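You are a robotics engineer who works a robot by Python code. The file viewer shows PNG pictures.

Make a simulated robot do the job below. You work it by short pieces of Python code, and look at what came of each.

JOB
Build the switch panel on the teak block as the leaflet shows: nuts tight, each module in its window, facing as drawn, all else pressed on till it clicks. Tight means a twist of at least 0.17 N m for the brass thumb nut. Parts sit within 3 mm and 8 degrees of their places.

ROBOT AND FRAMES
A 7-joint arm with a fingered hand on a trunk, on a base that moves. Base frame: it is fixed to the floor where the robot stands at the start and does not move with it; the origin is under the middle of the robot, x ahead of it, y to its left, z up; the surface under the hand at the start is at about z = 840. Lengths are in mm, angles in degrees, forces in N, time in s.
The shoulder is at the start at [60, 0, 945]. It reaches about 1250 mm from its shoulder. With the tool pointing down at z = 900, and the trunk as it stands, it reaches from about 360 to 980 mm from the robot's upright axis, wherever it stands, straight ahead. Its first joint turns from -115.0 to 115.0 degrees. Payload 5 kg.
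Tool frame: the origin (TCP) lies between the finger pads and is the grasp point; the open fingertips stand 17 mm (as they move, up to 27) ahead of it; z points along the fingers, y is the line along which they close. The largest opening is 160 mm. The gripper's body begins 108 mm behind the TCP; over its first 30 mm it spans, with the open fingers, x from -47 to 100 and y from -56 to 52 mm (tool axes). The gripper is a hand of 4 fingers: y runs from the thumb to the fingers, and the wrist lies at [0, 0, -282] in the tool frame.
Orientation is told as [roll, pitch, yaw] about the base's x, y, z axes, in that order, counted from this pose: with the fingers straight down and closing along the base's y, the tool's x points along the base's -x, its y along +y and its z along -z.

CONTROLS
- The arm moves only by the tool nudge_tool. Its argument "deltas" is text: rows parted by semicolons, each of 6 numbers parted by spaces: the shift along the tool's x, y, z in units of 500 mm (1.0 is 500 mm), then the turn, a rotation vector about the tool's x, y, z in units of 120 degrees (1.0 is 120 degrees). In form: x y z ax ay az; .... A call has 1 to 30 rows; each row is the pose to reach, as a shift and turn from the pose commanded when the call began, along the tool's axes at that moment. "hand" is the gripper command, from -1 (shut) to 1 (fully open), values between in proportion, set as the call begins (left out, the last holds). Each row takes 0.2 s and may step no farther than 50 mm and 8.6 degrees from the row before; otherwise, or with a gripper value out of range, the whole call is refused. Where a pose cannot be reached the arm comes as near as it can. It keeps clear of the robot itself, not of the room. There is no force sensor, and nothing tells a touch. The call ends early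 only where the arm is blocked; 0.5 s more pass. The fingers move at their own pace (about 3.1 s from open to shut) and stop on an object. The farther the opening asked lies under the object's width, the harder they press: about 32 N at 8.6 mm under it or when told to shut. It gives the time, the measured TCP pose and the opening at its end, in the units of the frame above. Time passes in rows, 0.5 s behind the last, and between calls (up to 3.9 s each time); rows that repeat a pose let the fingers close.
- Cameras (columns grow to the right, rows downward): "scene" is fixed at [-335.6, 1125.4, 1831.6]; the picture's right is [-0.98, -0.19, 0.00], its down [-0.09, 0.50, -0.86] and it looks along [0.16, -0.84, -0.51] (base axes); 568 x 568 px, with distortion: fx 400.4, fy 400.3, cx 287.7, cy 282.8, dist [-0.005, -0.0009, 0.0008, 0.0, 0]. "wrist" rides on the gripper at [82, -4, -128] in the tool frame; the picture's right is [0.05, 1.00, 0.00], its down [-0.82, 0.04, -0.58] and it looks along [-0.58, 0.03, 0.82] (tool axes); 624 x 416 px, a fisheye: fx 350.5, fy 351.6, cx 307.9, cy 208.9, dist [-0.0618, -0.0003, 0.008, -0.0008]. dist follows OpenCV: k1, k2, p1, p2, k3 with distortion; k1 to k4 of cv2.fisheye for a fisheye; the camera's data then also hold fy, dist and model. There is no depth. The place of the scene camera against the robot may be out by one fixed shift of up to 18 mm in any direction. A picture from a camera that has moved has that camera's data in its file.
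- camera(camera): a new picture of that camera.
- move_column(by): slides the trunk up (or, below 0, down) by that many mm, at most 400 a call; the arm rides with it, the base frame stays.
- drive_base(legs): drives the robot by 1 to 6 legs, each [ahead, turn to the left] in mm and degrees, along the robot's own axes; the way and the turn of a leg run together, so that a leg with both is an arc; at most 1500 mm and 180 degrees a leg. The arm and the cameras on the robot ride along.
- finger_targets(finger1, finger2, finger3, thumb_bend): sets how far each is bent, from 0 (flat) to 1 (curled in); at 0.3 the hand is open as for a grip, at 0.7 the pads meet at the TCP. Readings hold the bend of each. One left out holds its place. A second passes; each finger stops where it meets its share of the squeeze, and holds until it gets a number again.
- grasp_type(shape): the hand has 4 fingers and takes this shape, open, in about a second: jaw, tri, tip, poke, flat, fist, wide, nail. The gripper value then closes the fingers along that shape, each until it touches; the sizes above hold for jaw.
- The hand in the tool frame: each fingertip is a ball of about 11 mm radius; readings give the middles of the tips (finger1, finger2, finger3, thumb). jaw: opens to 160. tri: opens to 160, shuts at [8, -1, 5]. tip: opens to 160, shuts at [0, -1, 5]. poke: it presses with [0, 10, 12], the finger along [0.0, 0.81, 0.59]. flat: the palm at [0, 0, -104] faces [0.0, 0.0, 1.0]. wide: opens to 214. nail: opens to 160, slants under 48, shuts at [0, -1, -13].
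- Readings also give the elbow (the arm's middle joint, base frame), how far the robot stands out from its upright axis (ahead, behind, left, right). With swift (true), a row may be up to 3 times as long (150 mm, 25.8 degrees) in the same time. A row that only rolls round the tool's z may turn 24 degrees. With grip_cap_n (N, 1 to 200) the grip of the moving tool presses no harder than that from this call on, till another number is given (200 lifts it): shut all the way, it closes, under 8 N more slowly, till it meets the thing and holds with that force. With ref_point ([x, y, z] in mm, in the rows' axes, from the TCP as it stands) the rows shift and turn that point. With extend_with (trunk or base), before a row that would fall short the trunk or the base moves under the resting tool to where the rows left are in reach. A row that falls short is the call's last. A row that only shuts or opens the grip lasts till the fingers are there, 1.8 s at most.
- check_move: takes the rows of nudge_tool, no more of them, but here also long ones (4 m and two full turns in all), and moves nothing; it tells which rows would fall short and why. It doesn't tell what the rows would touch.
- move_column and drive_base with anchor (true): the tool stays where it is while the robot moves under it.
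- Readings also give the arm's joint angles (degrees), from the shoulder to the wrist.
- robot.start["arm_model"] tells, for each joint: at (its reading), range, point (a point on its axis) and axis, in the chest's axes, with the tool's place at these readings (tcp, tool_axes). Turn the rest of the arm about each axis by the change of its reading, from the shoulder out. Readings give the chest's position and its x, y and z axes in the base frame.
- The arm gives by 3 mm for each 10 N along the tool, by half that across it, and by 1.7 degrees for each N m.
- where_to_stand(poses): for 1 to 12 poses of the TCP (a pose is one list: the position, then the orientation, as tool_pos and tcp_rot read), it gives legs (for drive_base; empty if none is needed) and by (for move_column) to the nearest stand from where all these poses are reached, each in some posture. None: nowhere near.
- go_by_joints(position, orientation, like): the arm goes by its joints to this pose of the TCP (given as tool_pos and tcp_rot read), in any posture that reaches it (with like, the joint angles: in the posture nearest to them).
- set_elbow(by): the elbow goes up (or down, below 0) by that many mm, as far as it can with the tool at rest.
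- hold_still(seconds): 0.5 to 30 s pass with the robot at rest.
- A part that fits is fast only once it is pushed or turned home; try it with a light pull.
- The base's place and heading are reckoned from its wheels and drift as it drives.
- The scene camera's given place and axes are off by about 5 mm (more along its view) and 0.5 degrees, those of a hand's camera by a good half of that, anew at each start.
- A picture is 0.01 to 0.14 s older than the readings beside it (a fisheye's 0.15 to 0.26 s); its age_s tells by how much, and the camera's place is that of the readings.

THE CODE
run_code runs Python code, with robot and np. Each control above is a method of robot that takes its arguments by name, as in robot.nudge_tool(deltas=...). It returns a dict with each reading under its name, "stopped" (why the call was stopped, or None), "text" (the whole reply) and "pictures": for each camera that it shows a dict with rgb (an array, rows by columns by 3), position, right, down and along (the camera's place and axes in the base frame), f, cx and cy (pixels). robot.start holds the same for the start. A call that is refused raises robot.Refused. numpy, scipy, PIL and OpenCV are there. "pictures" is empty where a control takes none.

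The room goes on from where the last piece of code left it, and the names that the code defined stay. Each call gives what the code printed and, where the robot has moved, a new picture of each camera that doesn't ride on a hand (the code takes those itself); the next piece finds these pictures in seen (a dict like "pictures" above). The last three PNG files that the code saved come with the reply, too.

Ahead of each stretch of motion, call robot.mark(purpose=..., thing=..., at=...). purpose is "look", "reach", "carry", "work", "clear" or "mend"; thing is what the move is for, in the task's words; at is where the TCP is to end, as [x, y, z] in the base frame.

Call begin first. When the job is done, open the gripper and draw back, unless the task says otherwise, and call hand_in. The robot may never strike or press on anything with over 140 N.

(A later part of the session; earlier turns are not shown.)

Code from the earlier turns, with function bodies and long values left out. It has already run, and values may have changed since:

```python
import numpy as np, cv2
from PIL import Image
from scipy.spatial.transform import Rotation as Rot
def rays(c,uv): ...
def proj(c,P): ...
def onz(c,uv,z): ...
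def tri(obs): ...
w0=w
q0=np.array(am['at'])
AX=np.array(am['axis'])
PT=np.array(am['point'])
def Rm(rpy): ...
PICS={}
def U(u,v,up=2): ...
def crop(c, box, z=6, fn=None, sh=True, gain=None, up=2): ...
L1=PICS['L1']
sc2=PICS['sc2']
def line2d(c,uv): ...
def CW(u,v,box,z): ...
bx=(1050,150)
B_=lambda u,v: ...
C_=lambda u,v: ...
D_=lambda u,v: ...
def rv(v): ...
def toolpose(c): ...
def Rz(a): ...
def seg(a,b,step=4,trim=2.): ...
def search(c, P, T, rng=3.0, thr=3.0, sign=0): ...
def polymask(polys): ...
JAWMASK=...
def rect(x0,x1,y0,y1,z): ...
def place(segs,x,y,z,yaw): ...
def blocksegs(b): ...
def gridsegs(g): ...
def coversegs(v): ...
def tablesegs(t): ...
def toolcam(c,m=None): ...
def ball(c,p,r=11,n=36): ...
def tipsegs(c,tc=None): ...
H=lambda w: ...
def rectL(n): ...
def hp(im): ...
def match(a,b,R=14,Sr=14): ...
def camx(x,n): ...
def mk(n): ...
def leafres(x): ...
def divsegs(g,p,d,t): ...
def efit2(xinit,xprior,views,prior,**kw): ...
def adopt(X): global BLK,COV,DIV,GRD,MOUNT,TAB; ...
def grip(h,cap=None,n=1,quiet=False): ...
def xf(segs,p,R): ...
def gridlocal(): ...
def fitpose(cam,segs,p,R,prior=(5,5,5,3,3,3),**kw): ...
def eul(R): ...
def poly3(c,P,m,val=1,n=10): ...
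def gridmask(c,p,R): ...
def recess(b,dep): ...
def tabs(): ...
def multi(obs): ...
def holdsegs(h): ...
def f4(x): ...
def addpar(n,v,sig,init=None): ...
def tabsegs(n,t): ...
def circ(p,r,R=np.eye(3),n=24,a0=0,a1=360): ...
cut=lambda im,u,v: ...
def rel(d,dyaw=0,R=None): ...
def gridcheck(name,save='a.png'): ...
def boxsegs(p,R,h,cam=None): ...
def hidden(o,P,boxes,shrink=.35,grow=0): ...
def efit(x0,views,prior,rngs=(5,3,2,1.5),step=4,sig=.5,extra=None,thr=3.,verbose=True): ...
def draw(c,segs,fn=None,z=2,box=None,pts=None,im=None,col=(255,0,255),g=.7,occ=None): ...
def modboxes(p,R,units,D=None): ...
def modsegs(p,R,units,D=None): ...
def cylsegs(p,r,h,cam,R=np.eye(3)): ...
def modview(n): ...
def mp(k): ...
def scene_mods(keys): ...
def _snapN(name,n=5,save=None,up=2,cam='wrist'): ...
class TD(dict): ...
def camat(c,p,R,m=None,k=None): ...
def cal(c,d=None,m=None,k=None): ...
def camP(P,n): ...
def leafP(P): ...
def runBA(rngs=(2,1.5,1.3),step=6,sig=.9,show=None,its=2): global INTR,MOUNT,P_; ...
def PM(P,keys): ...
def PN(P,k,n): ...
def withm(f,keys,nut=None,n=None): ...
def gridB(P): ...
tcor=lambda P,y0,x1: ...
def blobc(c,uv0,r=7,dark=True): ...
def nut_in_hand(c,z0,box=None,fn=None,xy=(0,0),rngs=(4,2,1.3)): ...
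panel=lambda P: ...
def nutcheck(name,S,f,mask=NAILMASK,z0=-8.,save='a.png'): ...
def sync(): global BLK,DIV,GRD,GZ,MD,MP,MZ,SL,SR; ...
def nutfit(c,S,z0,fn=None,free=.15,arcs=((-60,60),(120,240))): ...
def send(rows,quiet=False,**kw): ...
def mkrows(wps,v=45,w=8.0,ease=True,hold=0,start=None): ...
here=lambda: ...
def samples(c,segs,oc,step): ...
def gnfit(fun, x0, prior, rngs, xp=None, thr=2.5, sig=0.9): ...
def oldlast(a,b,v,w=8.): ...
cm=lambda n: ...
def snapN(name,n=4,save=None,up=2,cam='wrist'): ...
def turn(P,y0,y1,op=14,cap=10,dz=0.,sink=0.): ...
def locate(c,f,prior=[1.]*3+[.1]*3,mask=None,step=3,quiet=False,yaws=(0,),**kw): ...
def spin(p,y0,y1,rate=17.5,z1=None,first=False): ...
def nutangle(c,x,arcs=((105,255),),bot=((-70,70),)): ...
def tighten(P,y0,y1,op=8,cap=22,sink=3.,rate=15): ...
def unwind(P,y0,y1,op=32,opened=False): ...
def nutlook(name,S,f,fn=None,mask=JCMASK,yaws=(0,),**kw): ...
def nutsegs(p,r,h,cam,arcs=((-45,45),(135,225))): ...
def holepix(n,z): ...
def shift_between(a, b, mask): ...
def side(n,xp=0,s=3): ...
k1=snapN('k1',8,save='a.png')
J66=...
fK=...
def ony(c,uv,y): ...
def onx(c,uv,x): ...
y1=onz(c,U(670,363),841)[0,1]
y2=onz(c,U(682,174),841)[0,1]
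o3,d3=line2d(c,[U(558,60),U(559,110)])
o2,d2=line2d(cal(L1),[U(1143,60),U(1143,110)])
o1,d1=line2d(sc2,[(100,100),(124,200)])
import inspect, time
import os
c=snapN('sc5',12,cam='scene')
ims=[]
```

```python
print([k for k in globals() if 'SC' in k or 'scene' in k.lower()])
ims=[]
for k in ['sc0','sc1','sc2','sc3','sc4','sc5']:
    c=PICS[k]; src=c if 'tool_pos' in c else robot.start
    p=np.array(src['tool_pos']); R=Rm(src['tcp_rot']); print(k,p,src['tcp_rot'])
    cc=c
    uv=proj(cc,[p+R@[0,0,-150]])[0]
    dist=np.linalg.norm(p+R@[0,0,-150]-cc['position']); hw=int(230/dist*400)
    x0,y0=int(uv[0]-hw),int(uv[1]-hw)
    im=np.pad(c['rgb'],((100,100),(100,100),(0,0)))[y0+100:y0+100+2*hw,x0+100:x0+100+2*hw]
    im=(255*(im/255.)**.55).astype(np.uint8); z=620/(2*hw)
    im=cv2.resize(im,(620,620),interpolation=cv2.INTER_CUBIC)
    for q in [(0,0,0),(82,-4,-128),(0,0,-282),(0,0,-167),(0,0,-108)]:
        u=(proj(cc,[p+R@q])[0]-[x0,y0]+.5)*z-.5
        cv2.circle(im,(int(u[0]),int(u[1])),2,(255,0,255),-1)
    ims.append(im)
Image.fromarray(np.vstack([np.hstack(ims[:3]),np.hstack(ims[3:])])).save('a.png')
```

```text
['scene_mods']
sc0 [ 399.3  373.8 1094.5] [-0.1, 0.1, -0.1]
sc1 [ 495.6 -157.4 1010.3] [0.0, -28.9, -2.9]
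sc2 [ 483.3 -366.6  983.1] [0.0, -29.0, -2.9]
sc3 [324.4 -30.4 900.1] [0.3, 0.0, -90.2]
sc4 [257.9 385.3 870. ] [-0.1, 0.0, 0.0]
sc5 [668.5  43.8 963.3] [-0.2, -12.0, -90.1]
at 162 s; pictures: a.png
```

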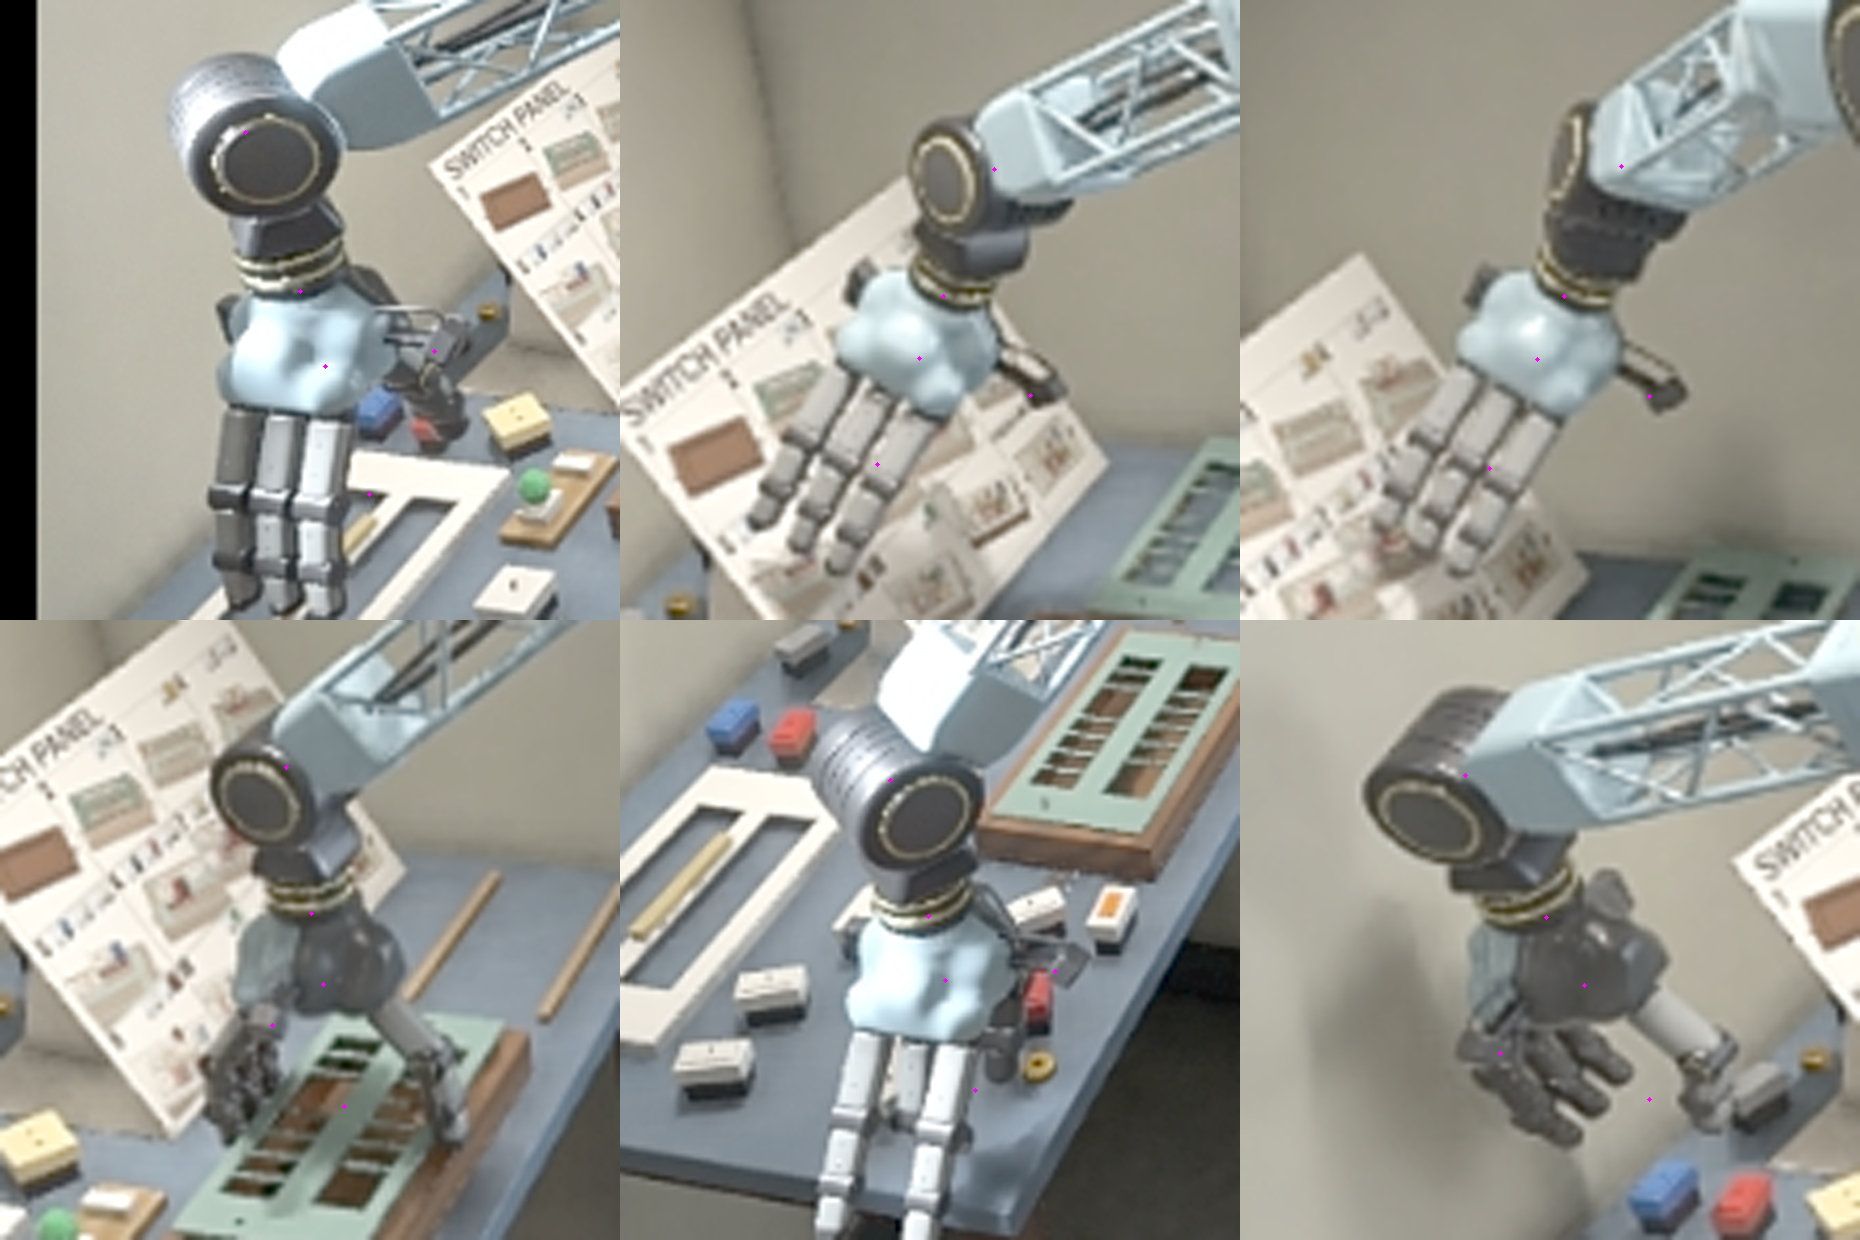

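```python
print(PT,AX,q0)
def fkall(q):
    R=np.eye(3);t=np.zeros(3);Ts=[]
    for i in range(7):
        Ri=Rot.from_rotvec(AX[i]/np.linalg.norm(AX[i])*np.radians(q[i]-q0[i])).as_matrix()
        t=t+R@(PT[i]-Ri@PT[i]); R=R@Ri; Ts.append((R.copy(),t.copy()))
    return Ts
def frame_from(z,y=None):
    z=z/np.linalg.norm(z); y=np.array([0,0,1.]) if y is None else y
    if abs(y@z)>.99: y=np.array([1.,0,0])
    x=np.cross(y,z); x/=np.linalg.norm(x); return np.c_[x,np.cross(z,x),z]
def cylsegs(p,a,r,h):
    R=frame_from(a); return circ(p+R[:,2]*h,r,R)+circ(p-R[:,2]*h,r,R)
def armsegs(src,rw=50,hw=55,fa=(38,38)):
    p=np.array(src['tool_pos']); R=Rm(src['tcp_rot']); q=src['joint angles']; Ts=fkall(q)
    a6=Ts[4][0]@AX[5]; a5=Ts[3][0]@AX[4]; W=p+R@[0,0,-282]
    s=cylsegs(W,a6,rw,hw)+cylsegs(p+R@[0,0,-190],R[:,2],38,12)
    Rf=frame_from(a5,a6); s+=boxsegs(W-a5*160,Rf,[fa[0],fa[1],120])
    Rc=R@np.array([[0.05,1,0],[-.82,.04,-.58],[-.58,.03,.82]]).T
    s+=boxsegs(p+R@[82,-4,-128]-Rc[:,2]*12,Rc,[14,14,12])
    s+=boxsegs(p+R@[0,0,-135.5],R,[50,57,31.5])
    return s
def drawsc(k,segs,ctr,half=200,N=900,off=(0,0)):
    c=PICS[k]; uv=proj(c,[ctr])[0]; dist=np.linalg.norm(ctr-c['position']); hw=int(half/dist*400)
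    x0,y0=int(uv[0]-hw),int(uv[1]-hw)
    im=np.pad(c['rgb'],((100,100),(100,100),(0,0)))[y0+100:y0+100+2*hw,x0+100:x0+100+2*hw]
    im=(255*(im/255.)**.55).astype(np.uint8); z=N/(2*hw); im=cv2.resize(im,(N,N),interpolation=cv2.INTER_CUBIC)
    for a,b in segs:
        u=(proj(c,[a,b])+off-[x0,y0]+.5)*z-.5
        cv2.line(im,tuple(int(v) for v in u[0]*16),tuple(int(v) for v in u[1]*16),(255,0,255),1,cv2.LINE_AA,4)
    return im
ims=[]
for k in ['sc0','sc4','sc1','sc5']:
    src=PICS[k] if k!='sc0' else robot.start
    ims.append(drawsc(k,armsegs(src),np.array(src['tool_pos'])+Rm(src['tcp_rot'])@[0,0,-210],190,800))
Image.fromarray(np.vstack([np.hstack(ims[:2]),np.hstack(ims[2:])])).save('a.png')
```

```text
[[ 60.   -0.1 -99.9]
 [ 60.   -0.2   0.1]
 [ 61.1   0.2 149.8]
 [ 92.8  33.1 499. ]
 [195.7 147.1 505.8]
 [399.3 373.3 431.1]
 [399.3 373.3 361.1]] [[ 0.    0.   -1.  ]
 [-0.32  0.95  0.  ]
 [ 0.01  0.    1.  ]
 [-0.74  0.67  0.  ]
 [ 0.65  0.72 -0.24]
 [-0.74  0.67  0.  ]
 [-0.    0.   -1.  ]] [-18.52   0.48  29.42 103.38  -0.22  76.22 -42.02]
at 162 s; pictures: a.png
```

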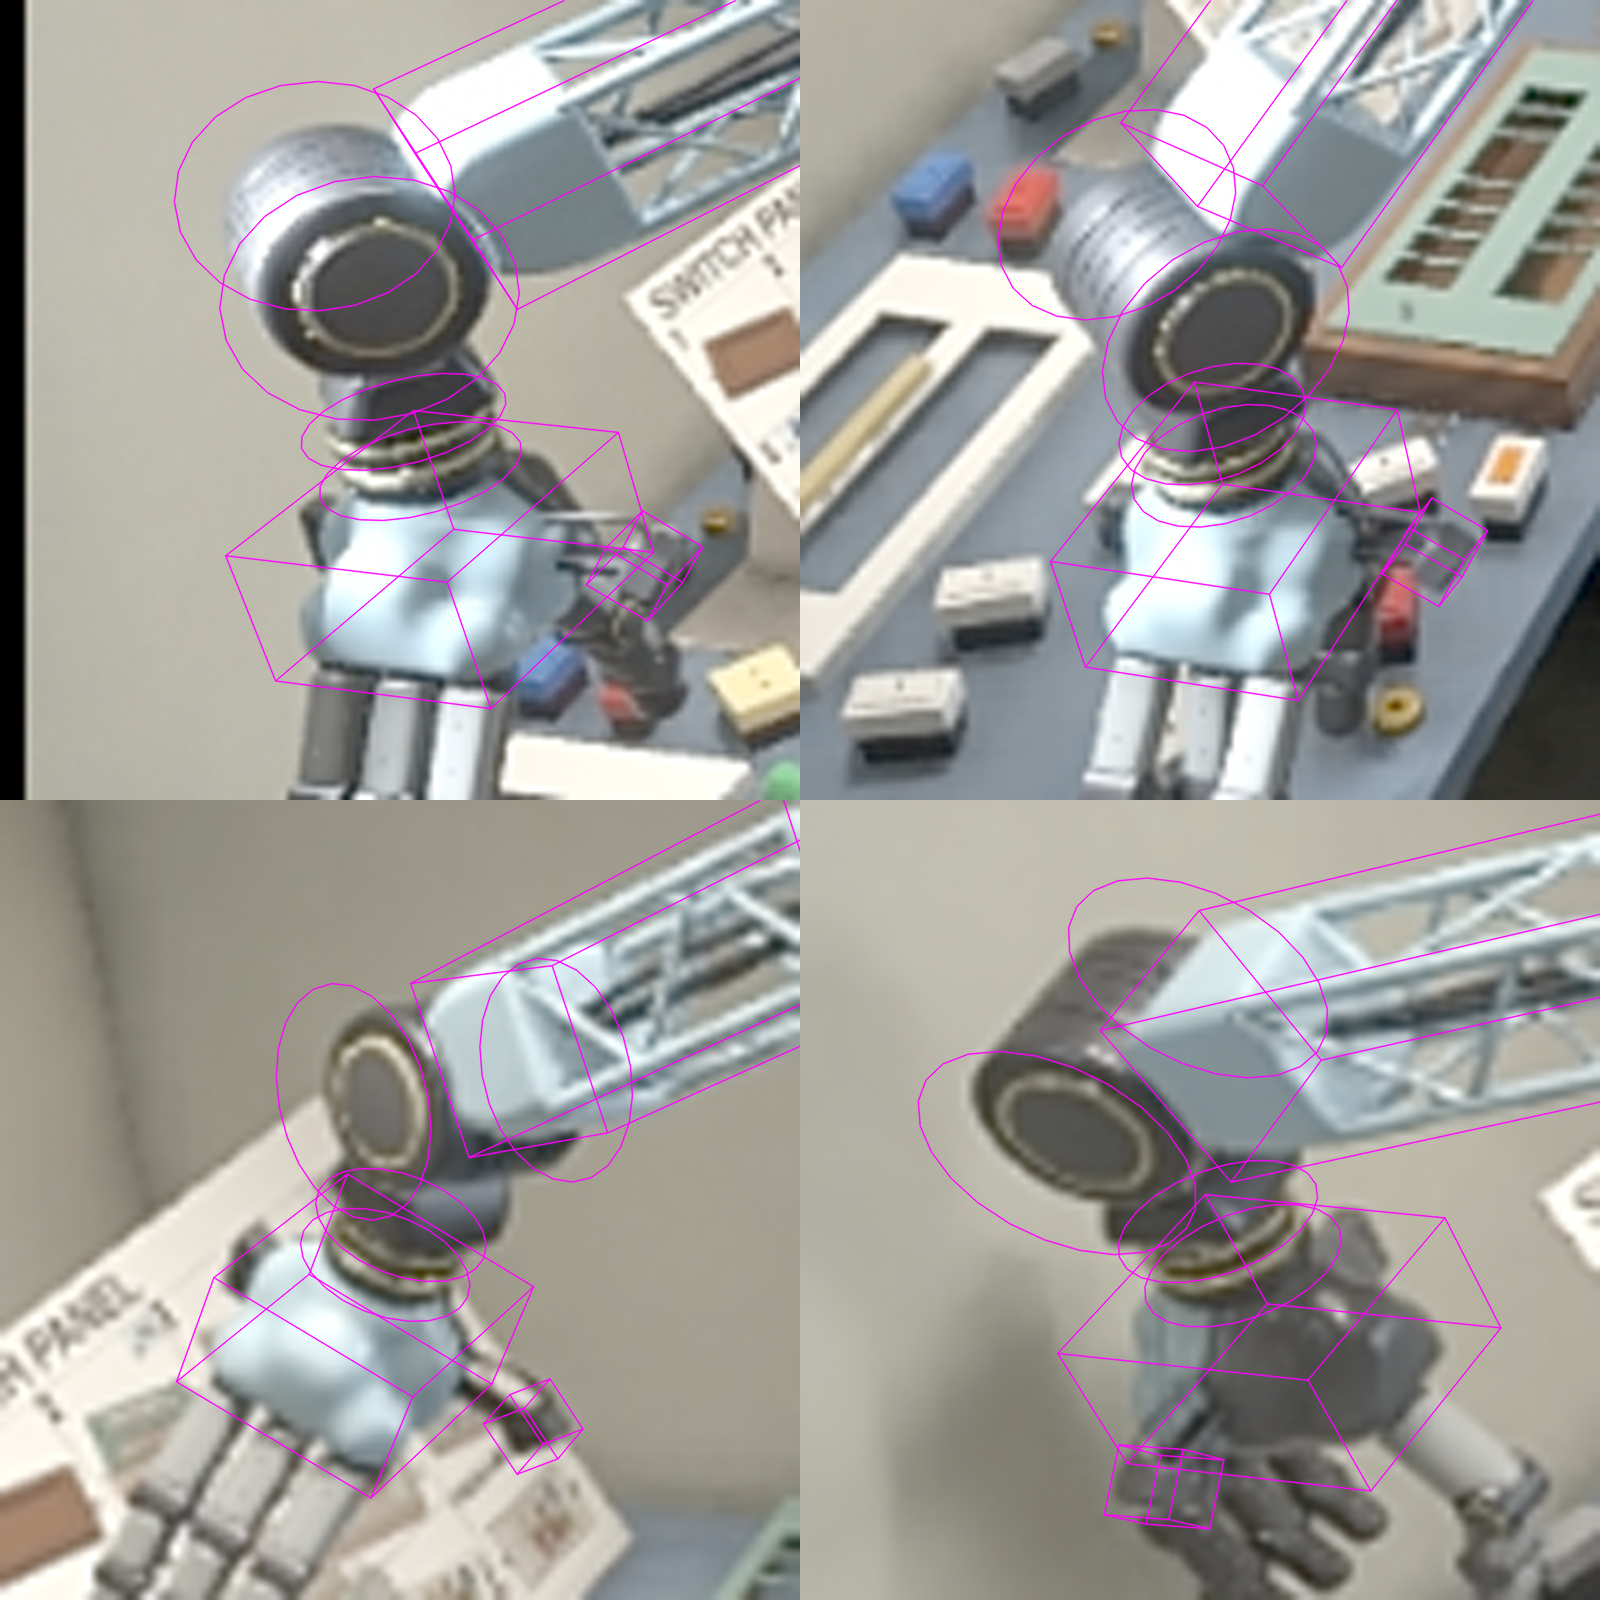

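```python
for k in PICS:
    c=PICS[k]
    if c['model']=='fisheye' and 'fingertips' in c and k[0] in 'ngk': print(k,c['gripper_width'],c['fingertips'],c['bend'])
def sideview(c,x,s=4,yr=(-120,140),zr=(-125,30)):
    tc=toolcam(c); ys=np.arange(yr[0],yr[1],1/s); zs=np.arange(zr[0],zr[1],1/s)
    Y,Z=np.meshgrid(ys,zs); X=np.full_like(Y,x) if np.isscalar(x) else np.where(Y<0,x[0],x[1])
    uv=proj(tc,np.c_[X.ravel(),Y.ravel(),Z.ravel()]).astype(np.float32)
    im=cv2.remap((255*(c['rgb']/255.)**.5).astype(np.uint8),uv[:,0].reshape(Y.shape),uv[:,1].reshape(Y.shape),cv2.INTER_CUBIC)
    for y in range(-100,141,20):
        cv2.line(im,(int((y-yr[0])*s),0),(int((y-yr[0])*s),im.shape[0]),(0,160,255) if y%100==0 else (90,90,200),1); cv2.putText(im,str(y),(int((y-yr[0])*s)+2,im.shape[0]-5),0,.4,(255,255,0))
    for z in range(-120,30,20):
        cv2.line(im,(0,int((z-zr[0])*s)),(im.shape[1],int((z-zr[0])*s)),(0,160,255) if z%100==0 else (90,90,200),1); cv2.putText(im,str(z),(2,int((z-zr[0])*s)-2),0,.4,(255,255,0))
    return im
Image.fromarray(np.vstack([sideview(PICS['k2'],(15,42)),sideview(PICS['n9'],(15,12))])).save('a.png')
```

```text
g1 159.9 [[29.6, 89.7, 6.1], [-0.4, 89.9, 5.1], [-30.3, 90.1, 6.6], [-0.1, -91.5, 4.2]] [0.3, 0.3, 0.3, 0.3]
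g2 151.8 [[29.7, 87.5, 6.7], [-0.6, 86.8, 7.5], [-30.1, 87.2, 7.3], [-0.1, -88.1, 3.9]] [0.32, 0.32, 0.32, 0.32]
g3 129.6 [[30.0, 73.0, 5.6], [0.3, 74.2, 5.8], [-29.6, 73.1, 6.4], [-0.1, -82.5, 3.8]] [0.39, 0.38, 0.39, 0.36]
g4 127.5 [[30.0, 73.0, 5.6], [-0.5, 73.0, 7.2], [-29.6, 73.1, 6.4], [-0.3, -81.7, 3.8]] [0.39, 0.39, 0.39, 0.37]
g5 127.3 [[29.3, 71.6, 6.2], [-0.5, 73.0, 7.2], [-29.6, 73.1, 6.4], [-0.3, -81.7, 3.8]] [0.39, 0.39, 0.39, 0.37]
g6 127.1 [[29.3, 71.6, 6.2], [0.8, 72.3, 6.5], [-29.9, 72.1, 6.9], [-0.3, -81.7, 3.8]] [0.39, 0.39, 0.39, 0.37]
g7 149.7 [[30.3, 83.4, 6.9], [-0.5, 83.8, 6.7], [-30.7, 83.4, 6.7], [0.1, -88.6, 2.8]] [0.33, 0.33, 0.33, 0.32]
n1 37.2 [[29.8, 121.3, -12.5], [-0.1, 28.0, -10.4], [-29.9, 124.1, -13.8], [0.6, -34.2, -13.4]] [0.03, 0.66, 0.02, 0.5]
n2 37.8 [[29.7, 125.0, -14.6], [0.0, 29.7, 7.3], [-30.1, 125.4, -15.0], [0.0, -31.6, 4.0]] [0.02, 0.61, 0.01, 0.6]
n3 38.0 [[29.6, 124.2, -15.4], [0.0, 29.7, 7.3], [-30.4, 123.1, -13.3], [0.0, -31.6, 4.0]] [0.02, 0.61, 0.02, 0.6]
n4 33.5 [[29.6, 124.2, -15.4], [-0.5, 25.2, 5.7], [-30.4, 123.1, -13.3], [-0.5, -30.1, 3.5]] [0.02, 0.63, 0.02, 0.61]
n5 16.5 [[30.0, 119.5, -11.4], [0.3, 14.7, 6.2], [-29.3, 116.2, -7.7], [0.3, -22.6, 4.4]] [0.06, 0.68, 0.07, 0.65]
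n6 0.2 [[30.2, 123.9, -14.2], [0.1, 7.2, 6.6], [-29.2, 124.1, -14.7], [0.4, -15.0, 3.4]] [0.02, 0.71, 0.01, 0.69]
n7 35.7 [[29.4, 123.1, -12.9], [-0.2, 28.3, -12.2], [-30.1, 125.3, -15.6], [0.2, -31.0, -14.6]] [0.02, 0.66, 0.01, 0.51]
n8 18.9 [[30.0, 116.8, -7.4], [0.1, 16.6, -14.1], [-29.7, 121.8, -12.6], [-0.1, -24.7, -13.4]] [0.07, 0.72, 0.05, 0.54]
n9 20.0 [[30.3, 118.6, -10.1], [0.3, 18.0, -12.8], [-29.8, 119.3, -10.2], [-0.3, -23.0, -15.3]] [0.07, 0.72, 0.07, 0.55]
n10 16.2 [[29.9, 98.2, 4.5], [-0.5, 16.7, -12.4], [-29.6, 94.7, 4.6], [0.3, -22.9, -13.8]] [0.24, 0.72, 0.27, 0.55]
n11 16.2 [[29.9, 98.2, 4.5], [-0.5, 16.7, -12.4], [-29.6, 94.7, 4.6], [0.3, -22.9, -13.8]] [0.24, 0.72, 0.27, 0.55]
n12 16.5 [[30.1, 94.5, 4.6], [-0.5, 16.7, -12.4], [-29.6, 94.7, 4.6], [0.3, -22.9, -13.8]] [0.26, 0.72, 0.27, 0.55]
n13 16.5 [[30.1, 94.5, 4.6], [-0.5, 16.7, -12.4], [-29.6, 94.7, 4.6], [0.3, -22.9, -13.8]] [0.26, 0.72, 0.27, 0.55]
n14 16.5 [[30.1, 94.5, 4.6], [-0.5, 16.7, -12.4], [-29.6, 94.7, 4.6], [0.3, -22.9, -13.8]] [0.26, 0.72, 0.27, 0.56]
n15 17.0 [[30.1, 94.5, 4.6], [0.4, 18.1, -11.9], [-29.6, 94.7, 4.6], [0.3, -22.2, -14.8]] [0.26, 0.72, 0.27, 0.56]
k1 65.6 [[29.7, 42.0, 6.6], [0.1, 42.3, 7.1], [-30.4, 43.7, 6.2], [0.1, -46.0, 4.6]] [0.54, 0.54, 0.54, 0.54]
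k2 65.6 [[29.7, 42.0, 6.6], [0.1, 42.3, 7.1], [-30.4, 43.7, 6.2], [0.1, -46.0, 4.6]] [0.54, 0.54, 0.54, 0.54]
at 162 s; pictures: a.png
```

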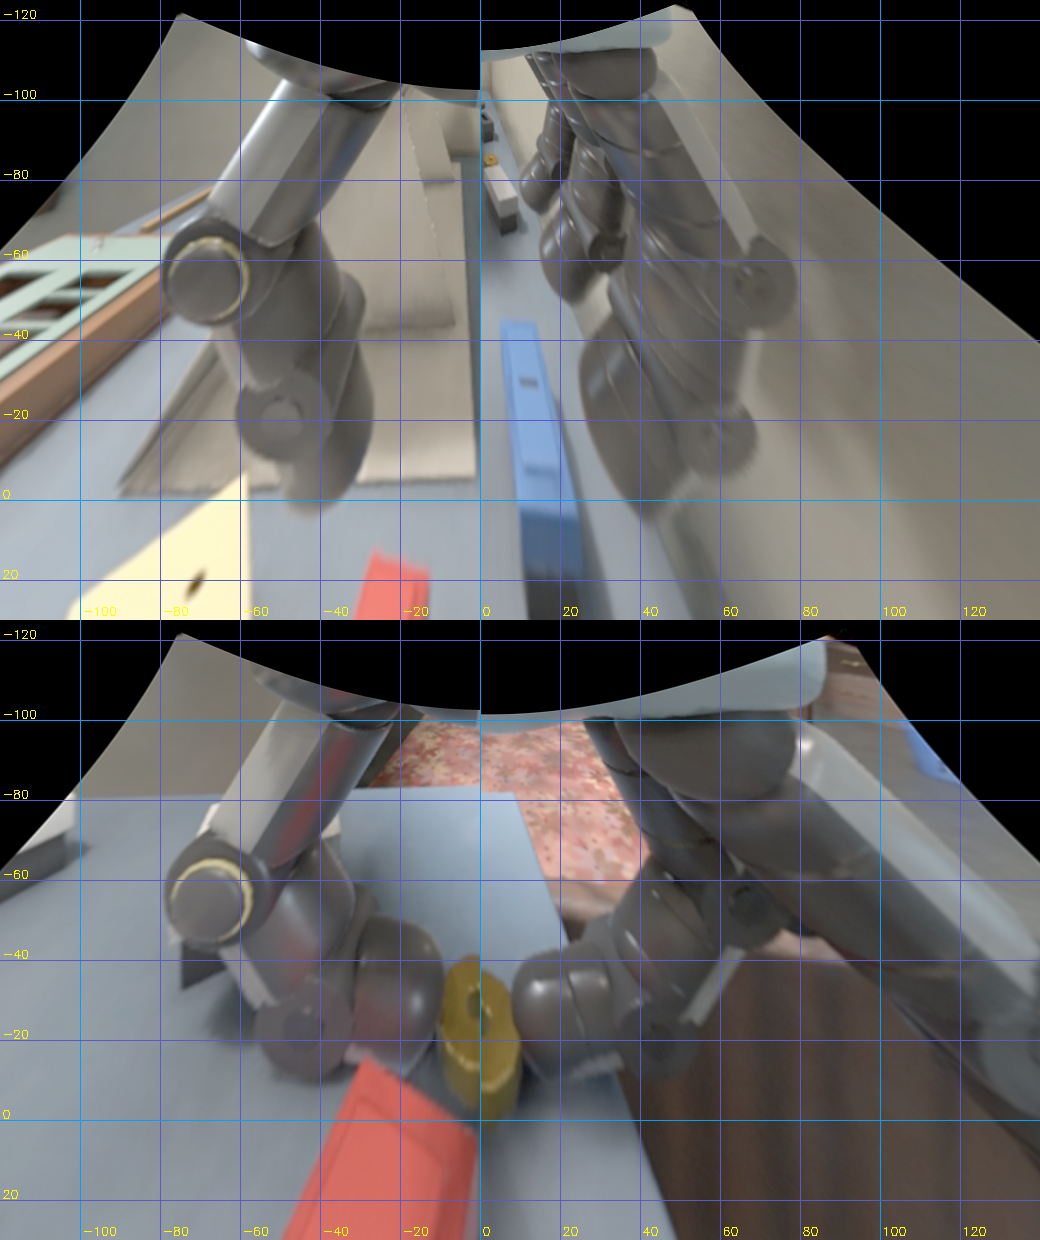

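```python
for k in ['w0','w1','w2','L1','L2','k1','k2']: print(k,PICS[k].get('d'),PICS[k]['tool_pos'] if 'tool_pos' in PICS[k] else None,PICS[k].get('tcp_rot'))
c=locate(PICS['k2'],fK,mask=J66)
LF=np.array([482,-50,841,-1.6,30.6,302,420,189,86,345,176,.76])  # x,y,z,yaw,tilt,len,wid,plate depth,g1,g2,gusset depth,gusset height frac
def leafsegs(L):
    o=L[:3]; R=Rz(L[3]); t=np.radians(L[4]); u=np.array([np.sin(t),0,np.cos(t)]); T=lambda q:o+R@np.array(q,float)
    w=np.array([0,-L[6],0]); s=[(T([0,0,0]),T(u*L[5])),(T(u*L[5]),T(u*L[5]+w)),(T(u*L[5]+w),T(w)),(T(w),T([0,0,0]))]
    d=np.array([L[7],0,0]); s+=[(T([0,0,0]),T(d)),(T(d),T(d+w))]
    for g in L[8:10]:
        y=np.array([0,-g,0]); s+=[(T(y+[L[10],0,0]),T(y+u*L[5]*L[11])),(T(y+[L[10],0,0]),T(y+[5,0,0]))]
    return s
wall=[(np.array([770,y0,z0]),np.array([770,y1,z1])) for y0,z0,y1,z1 in [(-525,800,-525,1300)]]+[(np.array([758,449,838.5]),np.array([758,-514,838.5]))]
a=draw(c,leafsegs(LF)+wall,g=.5)
b=[draw(cal(PICS[k]),leafsegs(LF)+wall,g=.6) for k in ['w2','L1','L2']]
Image.fromarray(a).save('a.png'); Image.fromarray(np.vstack(b[:2])).save('b.png'); Image.fromarray(b[2]).save('c.png')
```

```text
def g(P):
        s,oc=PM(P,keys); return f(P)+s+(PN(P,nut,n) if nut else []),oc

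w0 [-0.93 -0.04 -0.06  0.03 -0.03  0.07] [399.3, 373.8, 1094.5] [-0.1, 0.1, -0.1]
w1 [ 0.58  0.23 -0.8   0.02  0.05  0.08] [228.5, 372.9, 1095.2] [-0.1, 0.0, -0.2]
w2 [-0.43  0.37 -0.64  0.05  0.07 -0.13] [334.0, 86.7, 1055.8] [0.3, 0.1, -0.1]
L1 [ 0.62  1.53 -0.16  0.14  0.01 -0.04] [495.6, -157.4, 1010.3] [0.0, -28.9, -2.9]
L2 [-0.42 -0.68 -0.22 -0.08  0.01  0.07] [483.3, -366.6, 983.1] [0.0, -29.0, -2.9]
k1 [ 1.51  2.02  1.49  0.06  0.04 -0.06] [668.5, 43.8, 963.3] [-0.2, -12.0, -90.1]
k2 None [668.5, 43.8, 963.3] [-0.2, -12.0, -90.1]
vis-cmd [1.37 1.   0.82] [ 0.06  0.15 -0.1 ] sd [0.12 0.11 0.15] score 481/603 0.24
at 162 s; pictures: a.png, b.png, c.png
```

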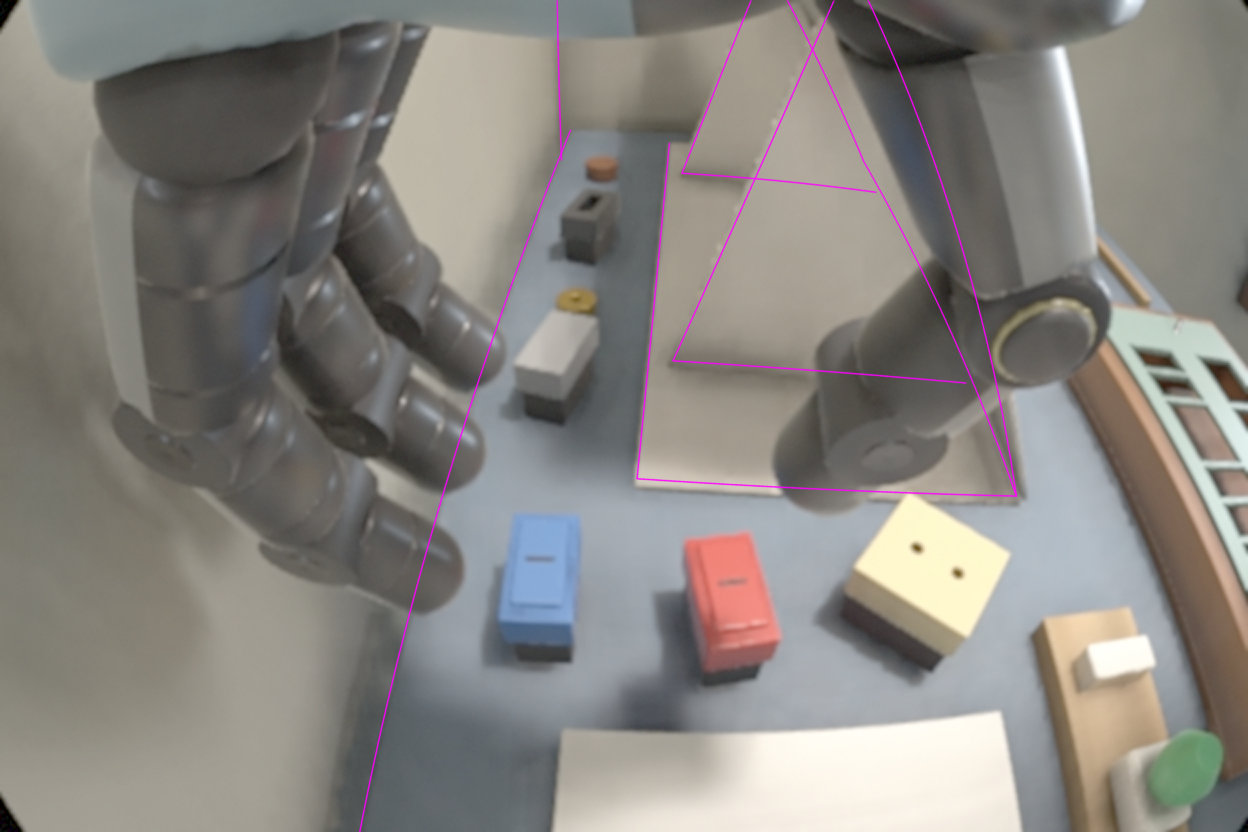

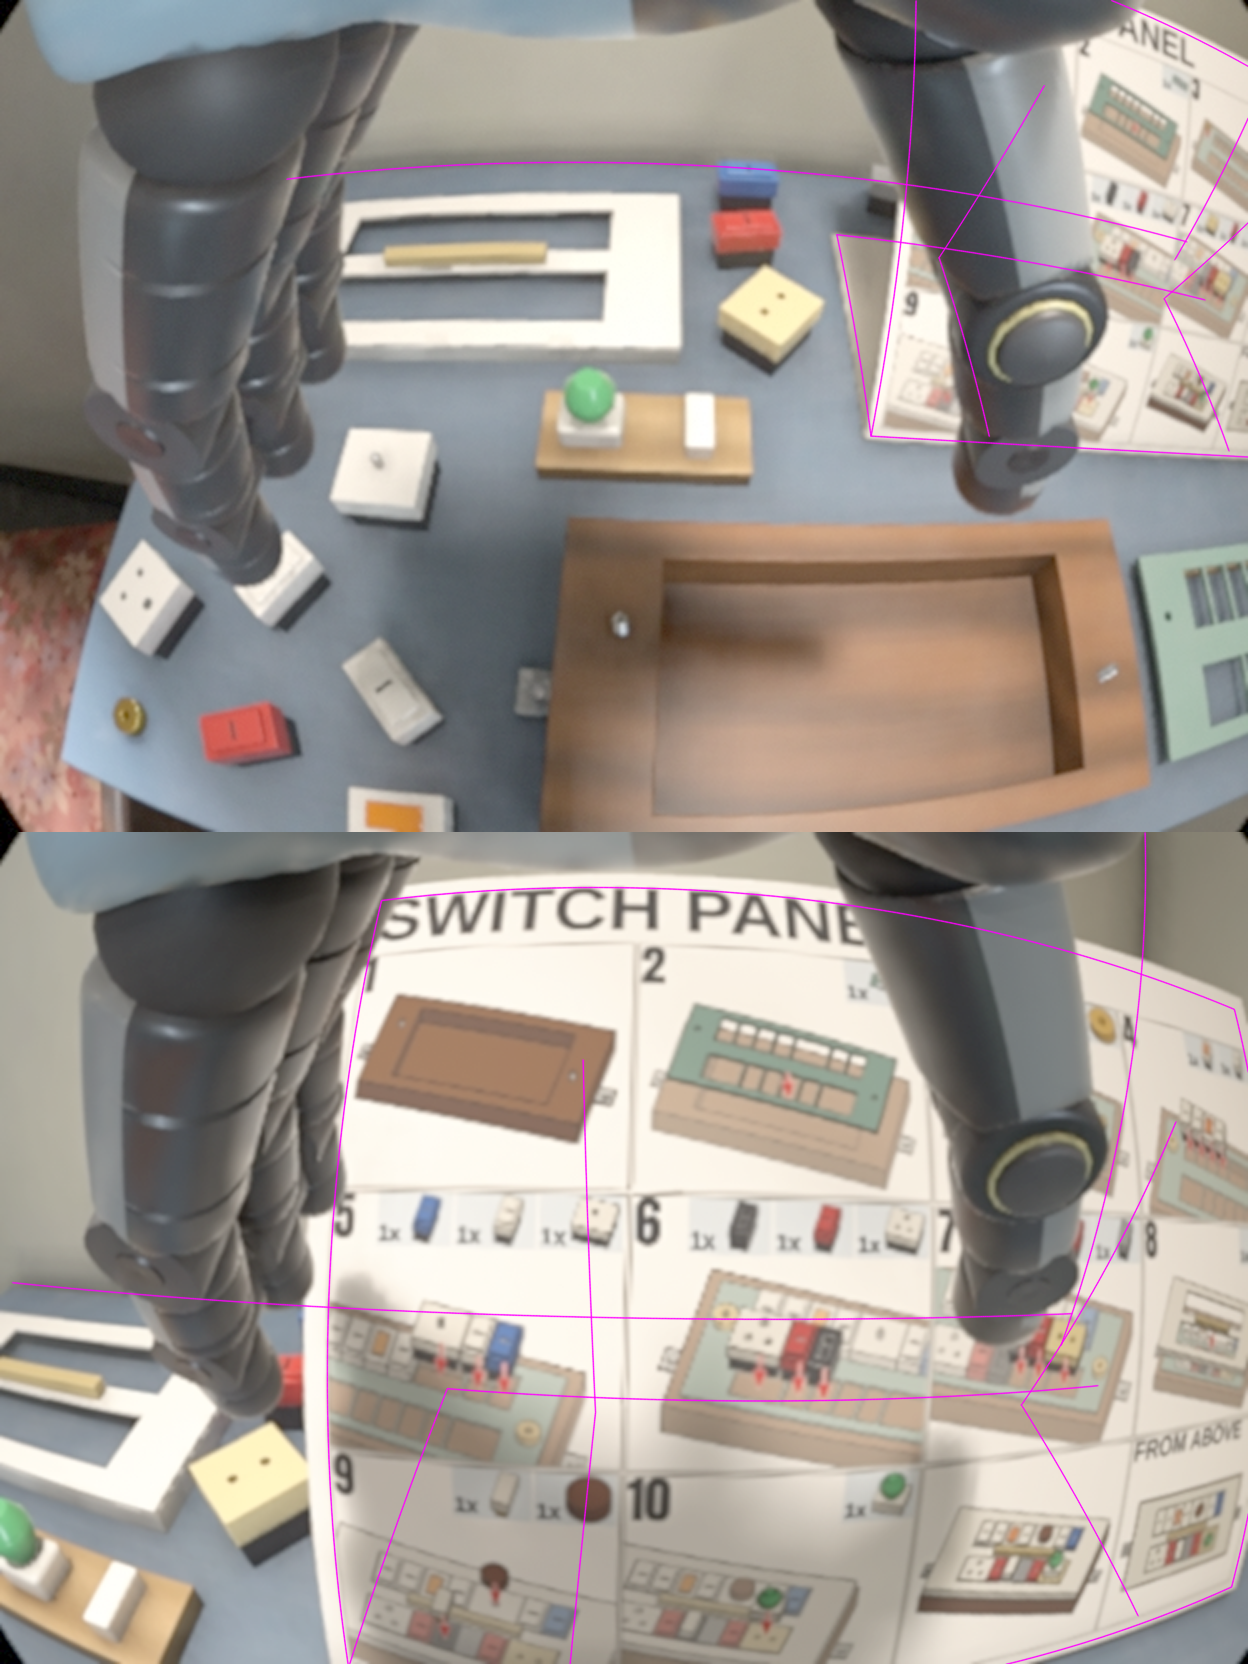

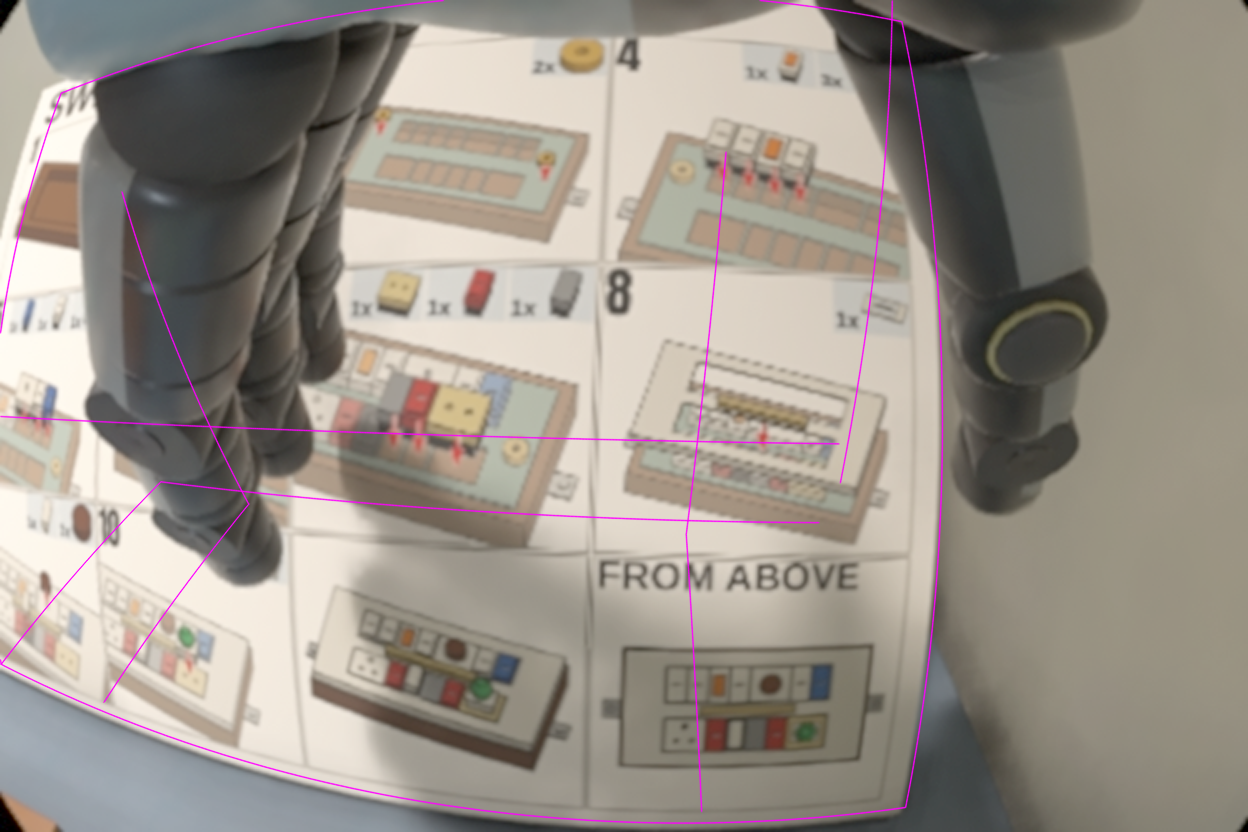

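```python
ks=['g2','g3','g7','j10','j20','t1']
ims=[cv2.resize(draw(cal(PICS[k]),leafsegs(LF)+wall,g=.6),(936,624),interpolation=cv2.INTER_AREA) for k in ks]
for k in ks: print(k,PICS[k]['tool_pos'],PICS[k]['tcp_rot'],PICS[k].get('d'))
Image.fromarray(np.vstack([np.hstack(ims[:2]),np.hstack(ims[2:4]),np.hstack(ims[4:])])).save('a.png')
```

```text
g2 [319.4, -372.5, 894.0] [0.1, 0.1, -90.1] [-0.08  0.44  0.27  0.07  0.01 -0.  ]
g3 [320.5, -371.0, 858.5] [0.1, 0.0, -90.1] None
g7 [323.4, -32.4, 894.3] [0.0, 0.0, -90.1] [-0.17  0.38 -0.91 -0.02  0.   -0.04]
j10 [345.3, 94.6, 903.4] [0.1, 0.0, 88.0] [ 1.29  0.02 -1.12 -0.05 -0.13 -0.11]
j20 [345.3, 95.6, 883.3] [0.1, 0.1, -44.9] [-0.23 -0.57 -0.86 -0.11  0.08  0.04]
t1 [349.7, 92.2, 932.0] [0.2, 0.1, -14.9] None
at 162 s; pictures: a.png
```

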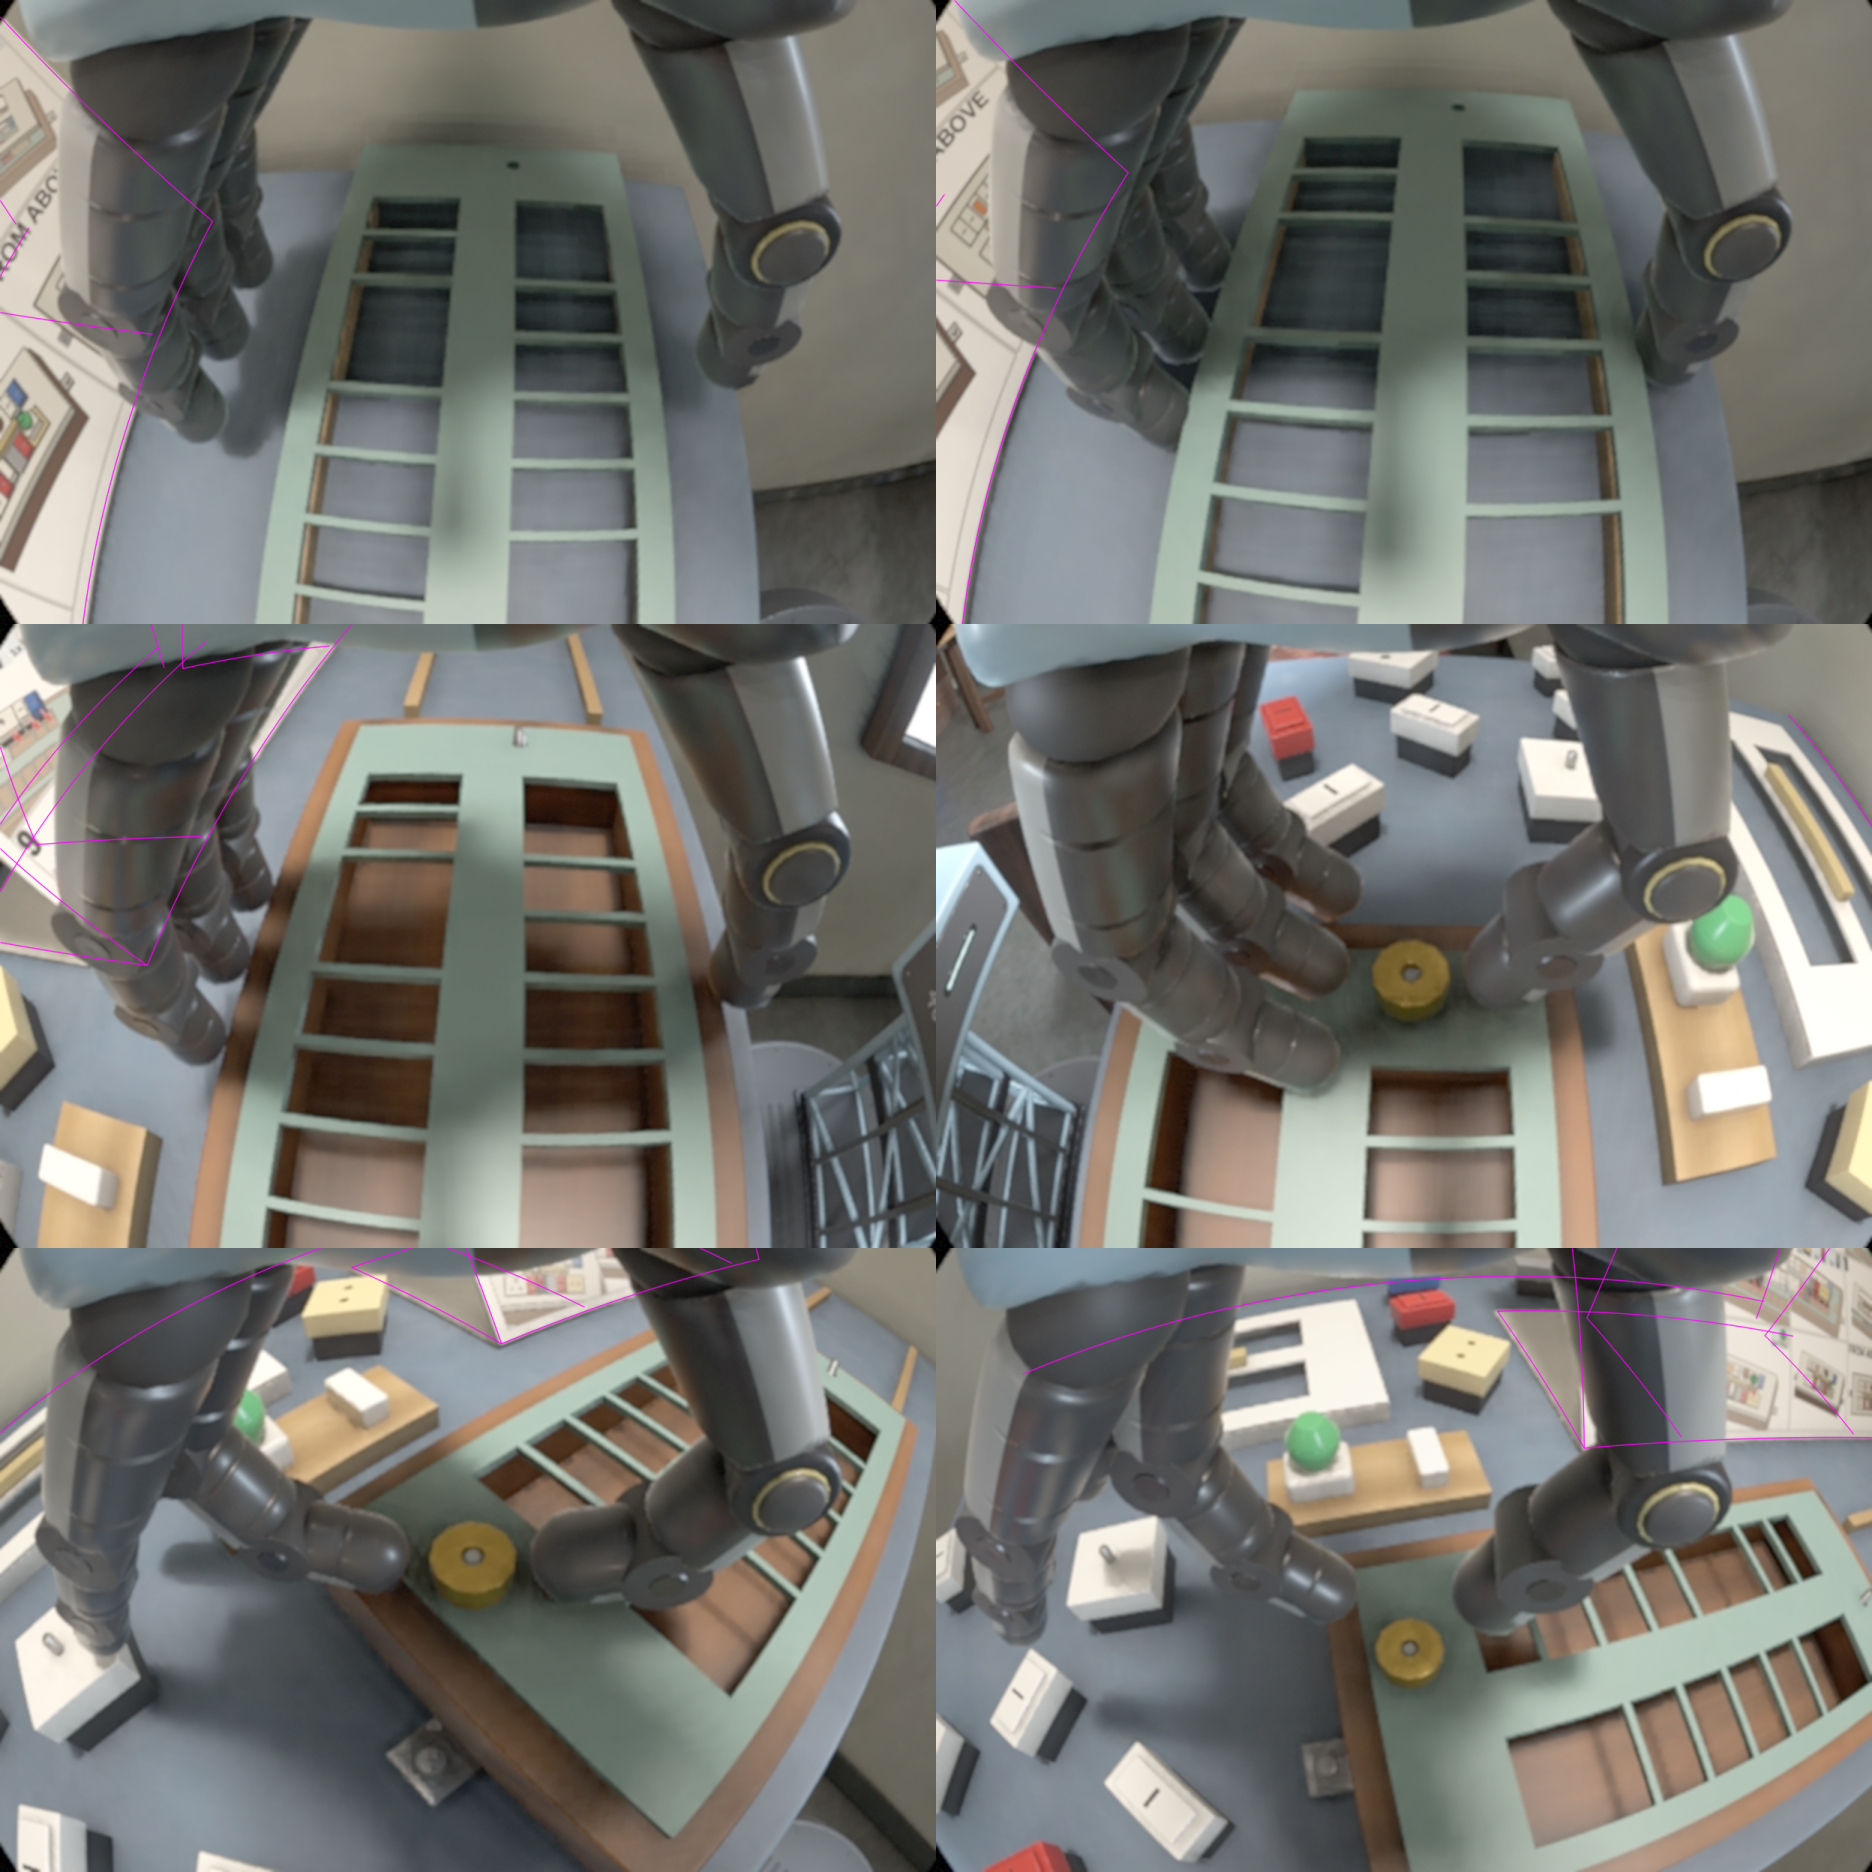

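```python
def sheet(L):
    s=leafsegs(np.r_[L,LF[7:]]); return s[:4]
for k in ['w2','L1','L2','g2']: 
    print(k,PICS[k].get('mask') is not None)
    PICS[k]['mask']=JAWMASK
vw=[lambda x,k=k,ii=ii:(cal(PICS[k]),[sheet(x)[i] for i in ii]) for k,ii in [('w2',(0,1,3)),('L1',(0,1,2,3)),('L2',(0,1,2,3)),('g2',(2,3)),('k2',(0,))]]
x,sd=efit([480,-46,840,-1.6,30,308,426],vw,[10,10,3,2,3,20,20],rngs=(5,4,3,2,2),thr=12)
print(x,sd); print(np.array(sheet(x)))
b=[cv2.resize(draw(cal(PICS[k]),sheet(x),g=.8),(936,624),interpolation=cv2.INTER_AREA) for k in ['w2','L1','L2','k2']]
Image.fromarray(np.vstack([np.hstack(b[:2]),np.hstack(b[2:])])).save('a.png')
Image.fromarray(drawsc('sc5',sheet(x),np.array([550,-250,970]),330,900)).save('b.png')
crop(PICS['k2'],(600,0,1060,520),4,'c.png')
```

```text
w2 True
L1 True
L2 True
g2 True
n,med|r| [(109, 0.2), (105, 0.35), (137, 0.1), (24, 0.31), (8, 1.01)]
[478.01 -44.28 843.25  -1.52  29.31 302.56 421.33] [0.13 0.08 0.19 0.02 0.06 0.24 0.16]
[[[ 478.01  -44.28  843.25]
  [ 626.09  -48.21 1107.07]]

 [[ 626.09  -48.21 1107.07]
  [ 614.91 -469.39 1107.07]]

 [[ 614.91 -469.39 1107.07]
  [ 466.83 -465.46  843.25]]

 [[ 466.83 -465.46  843.25]
  [ 478.01  -44.28  843.25]]]
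at 162 s; pictures: a.png, b.png, c.png
```

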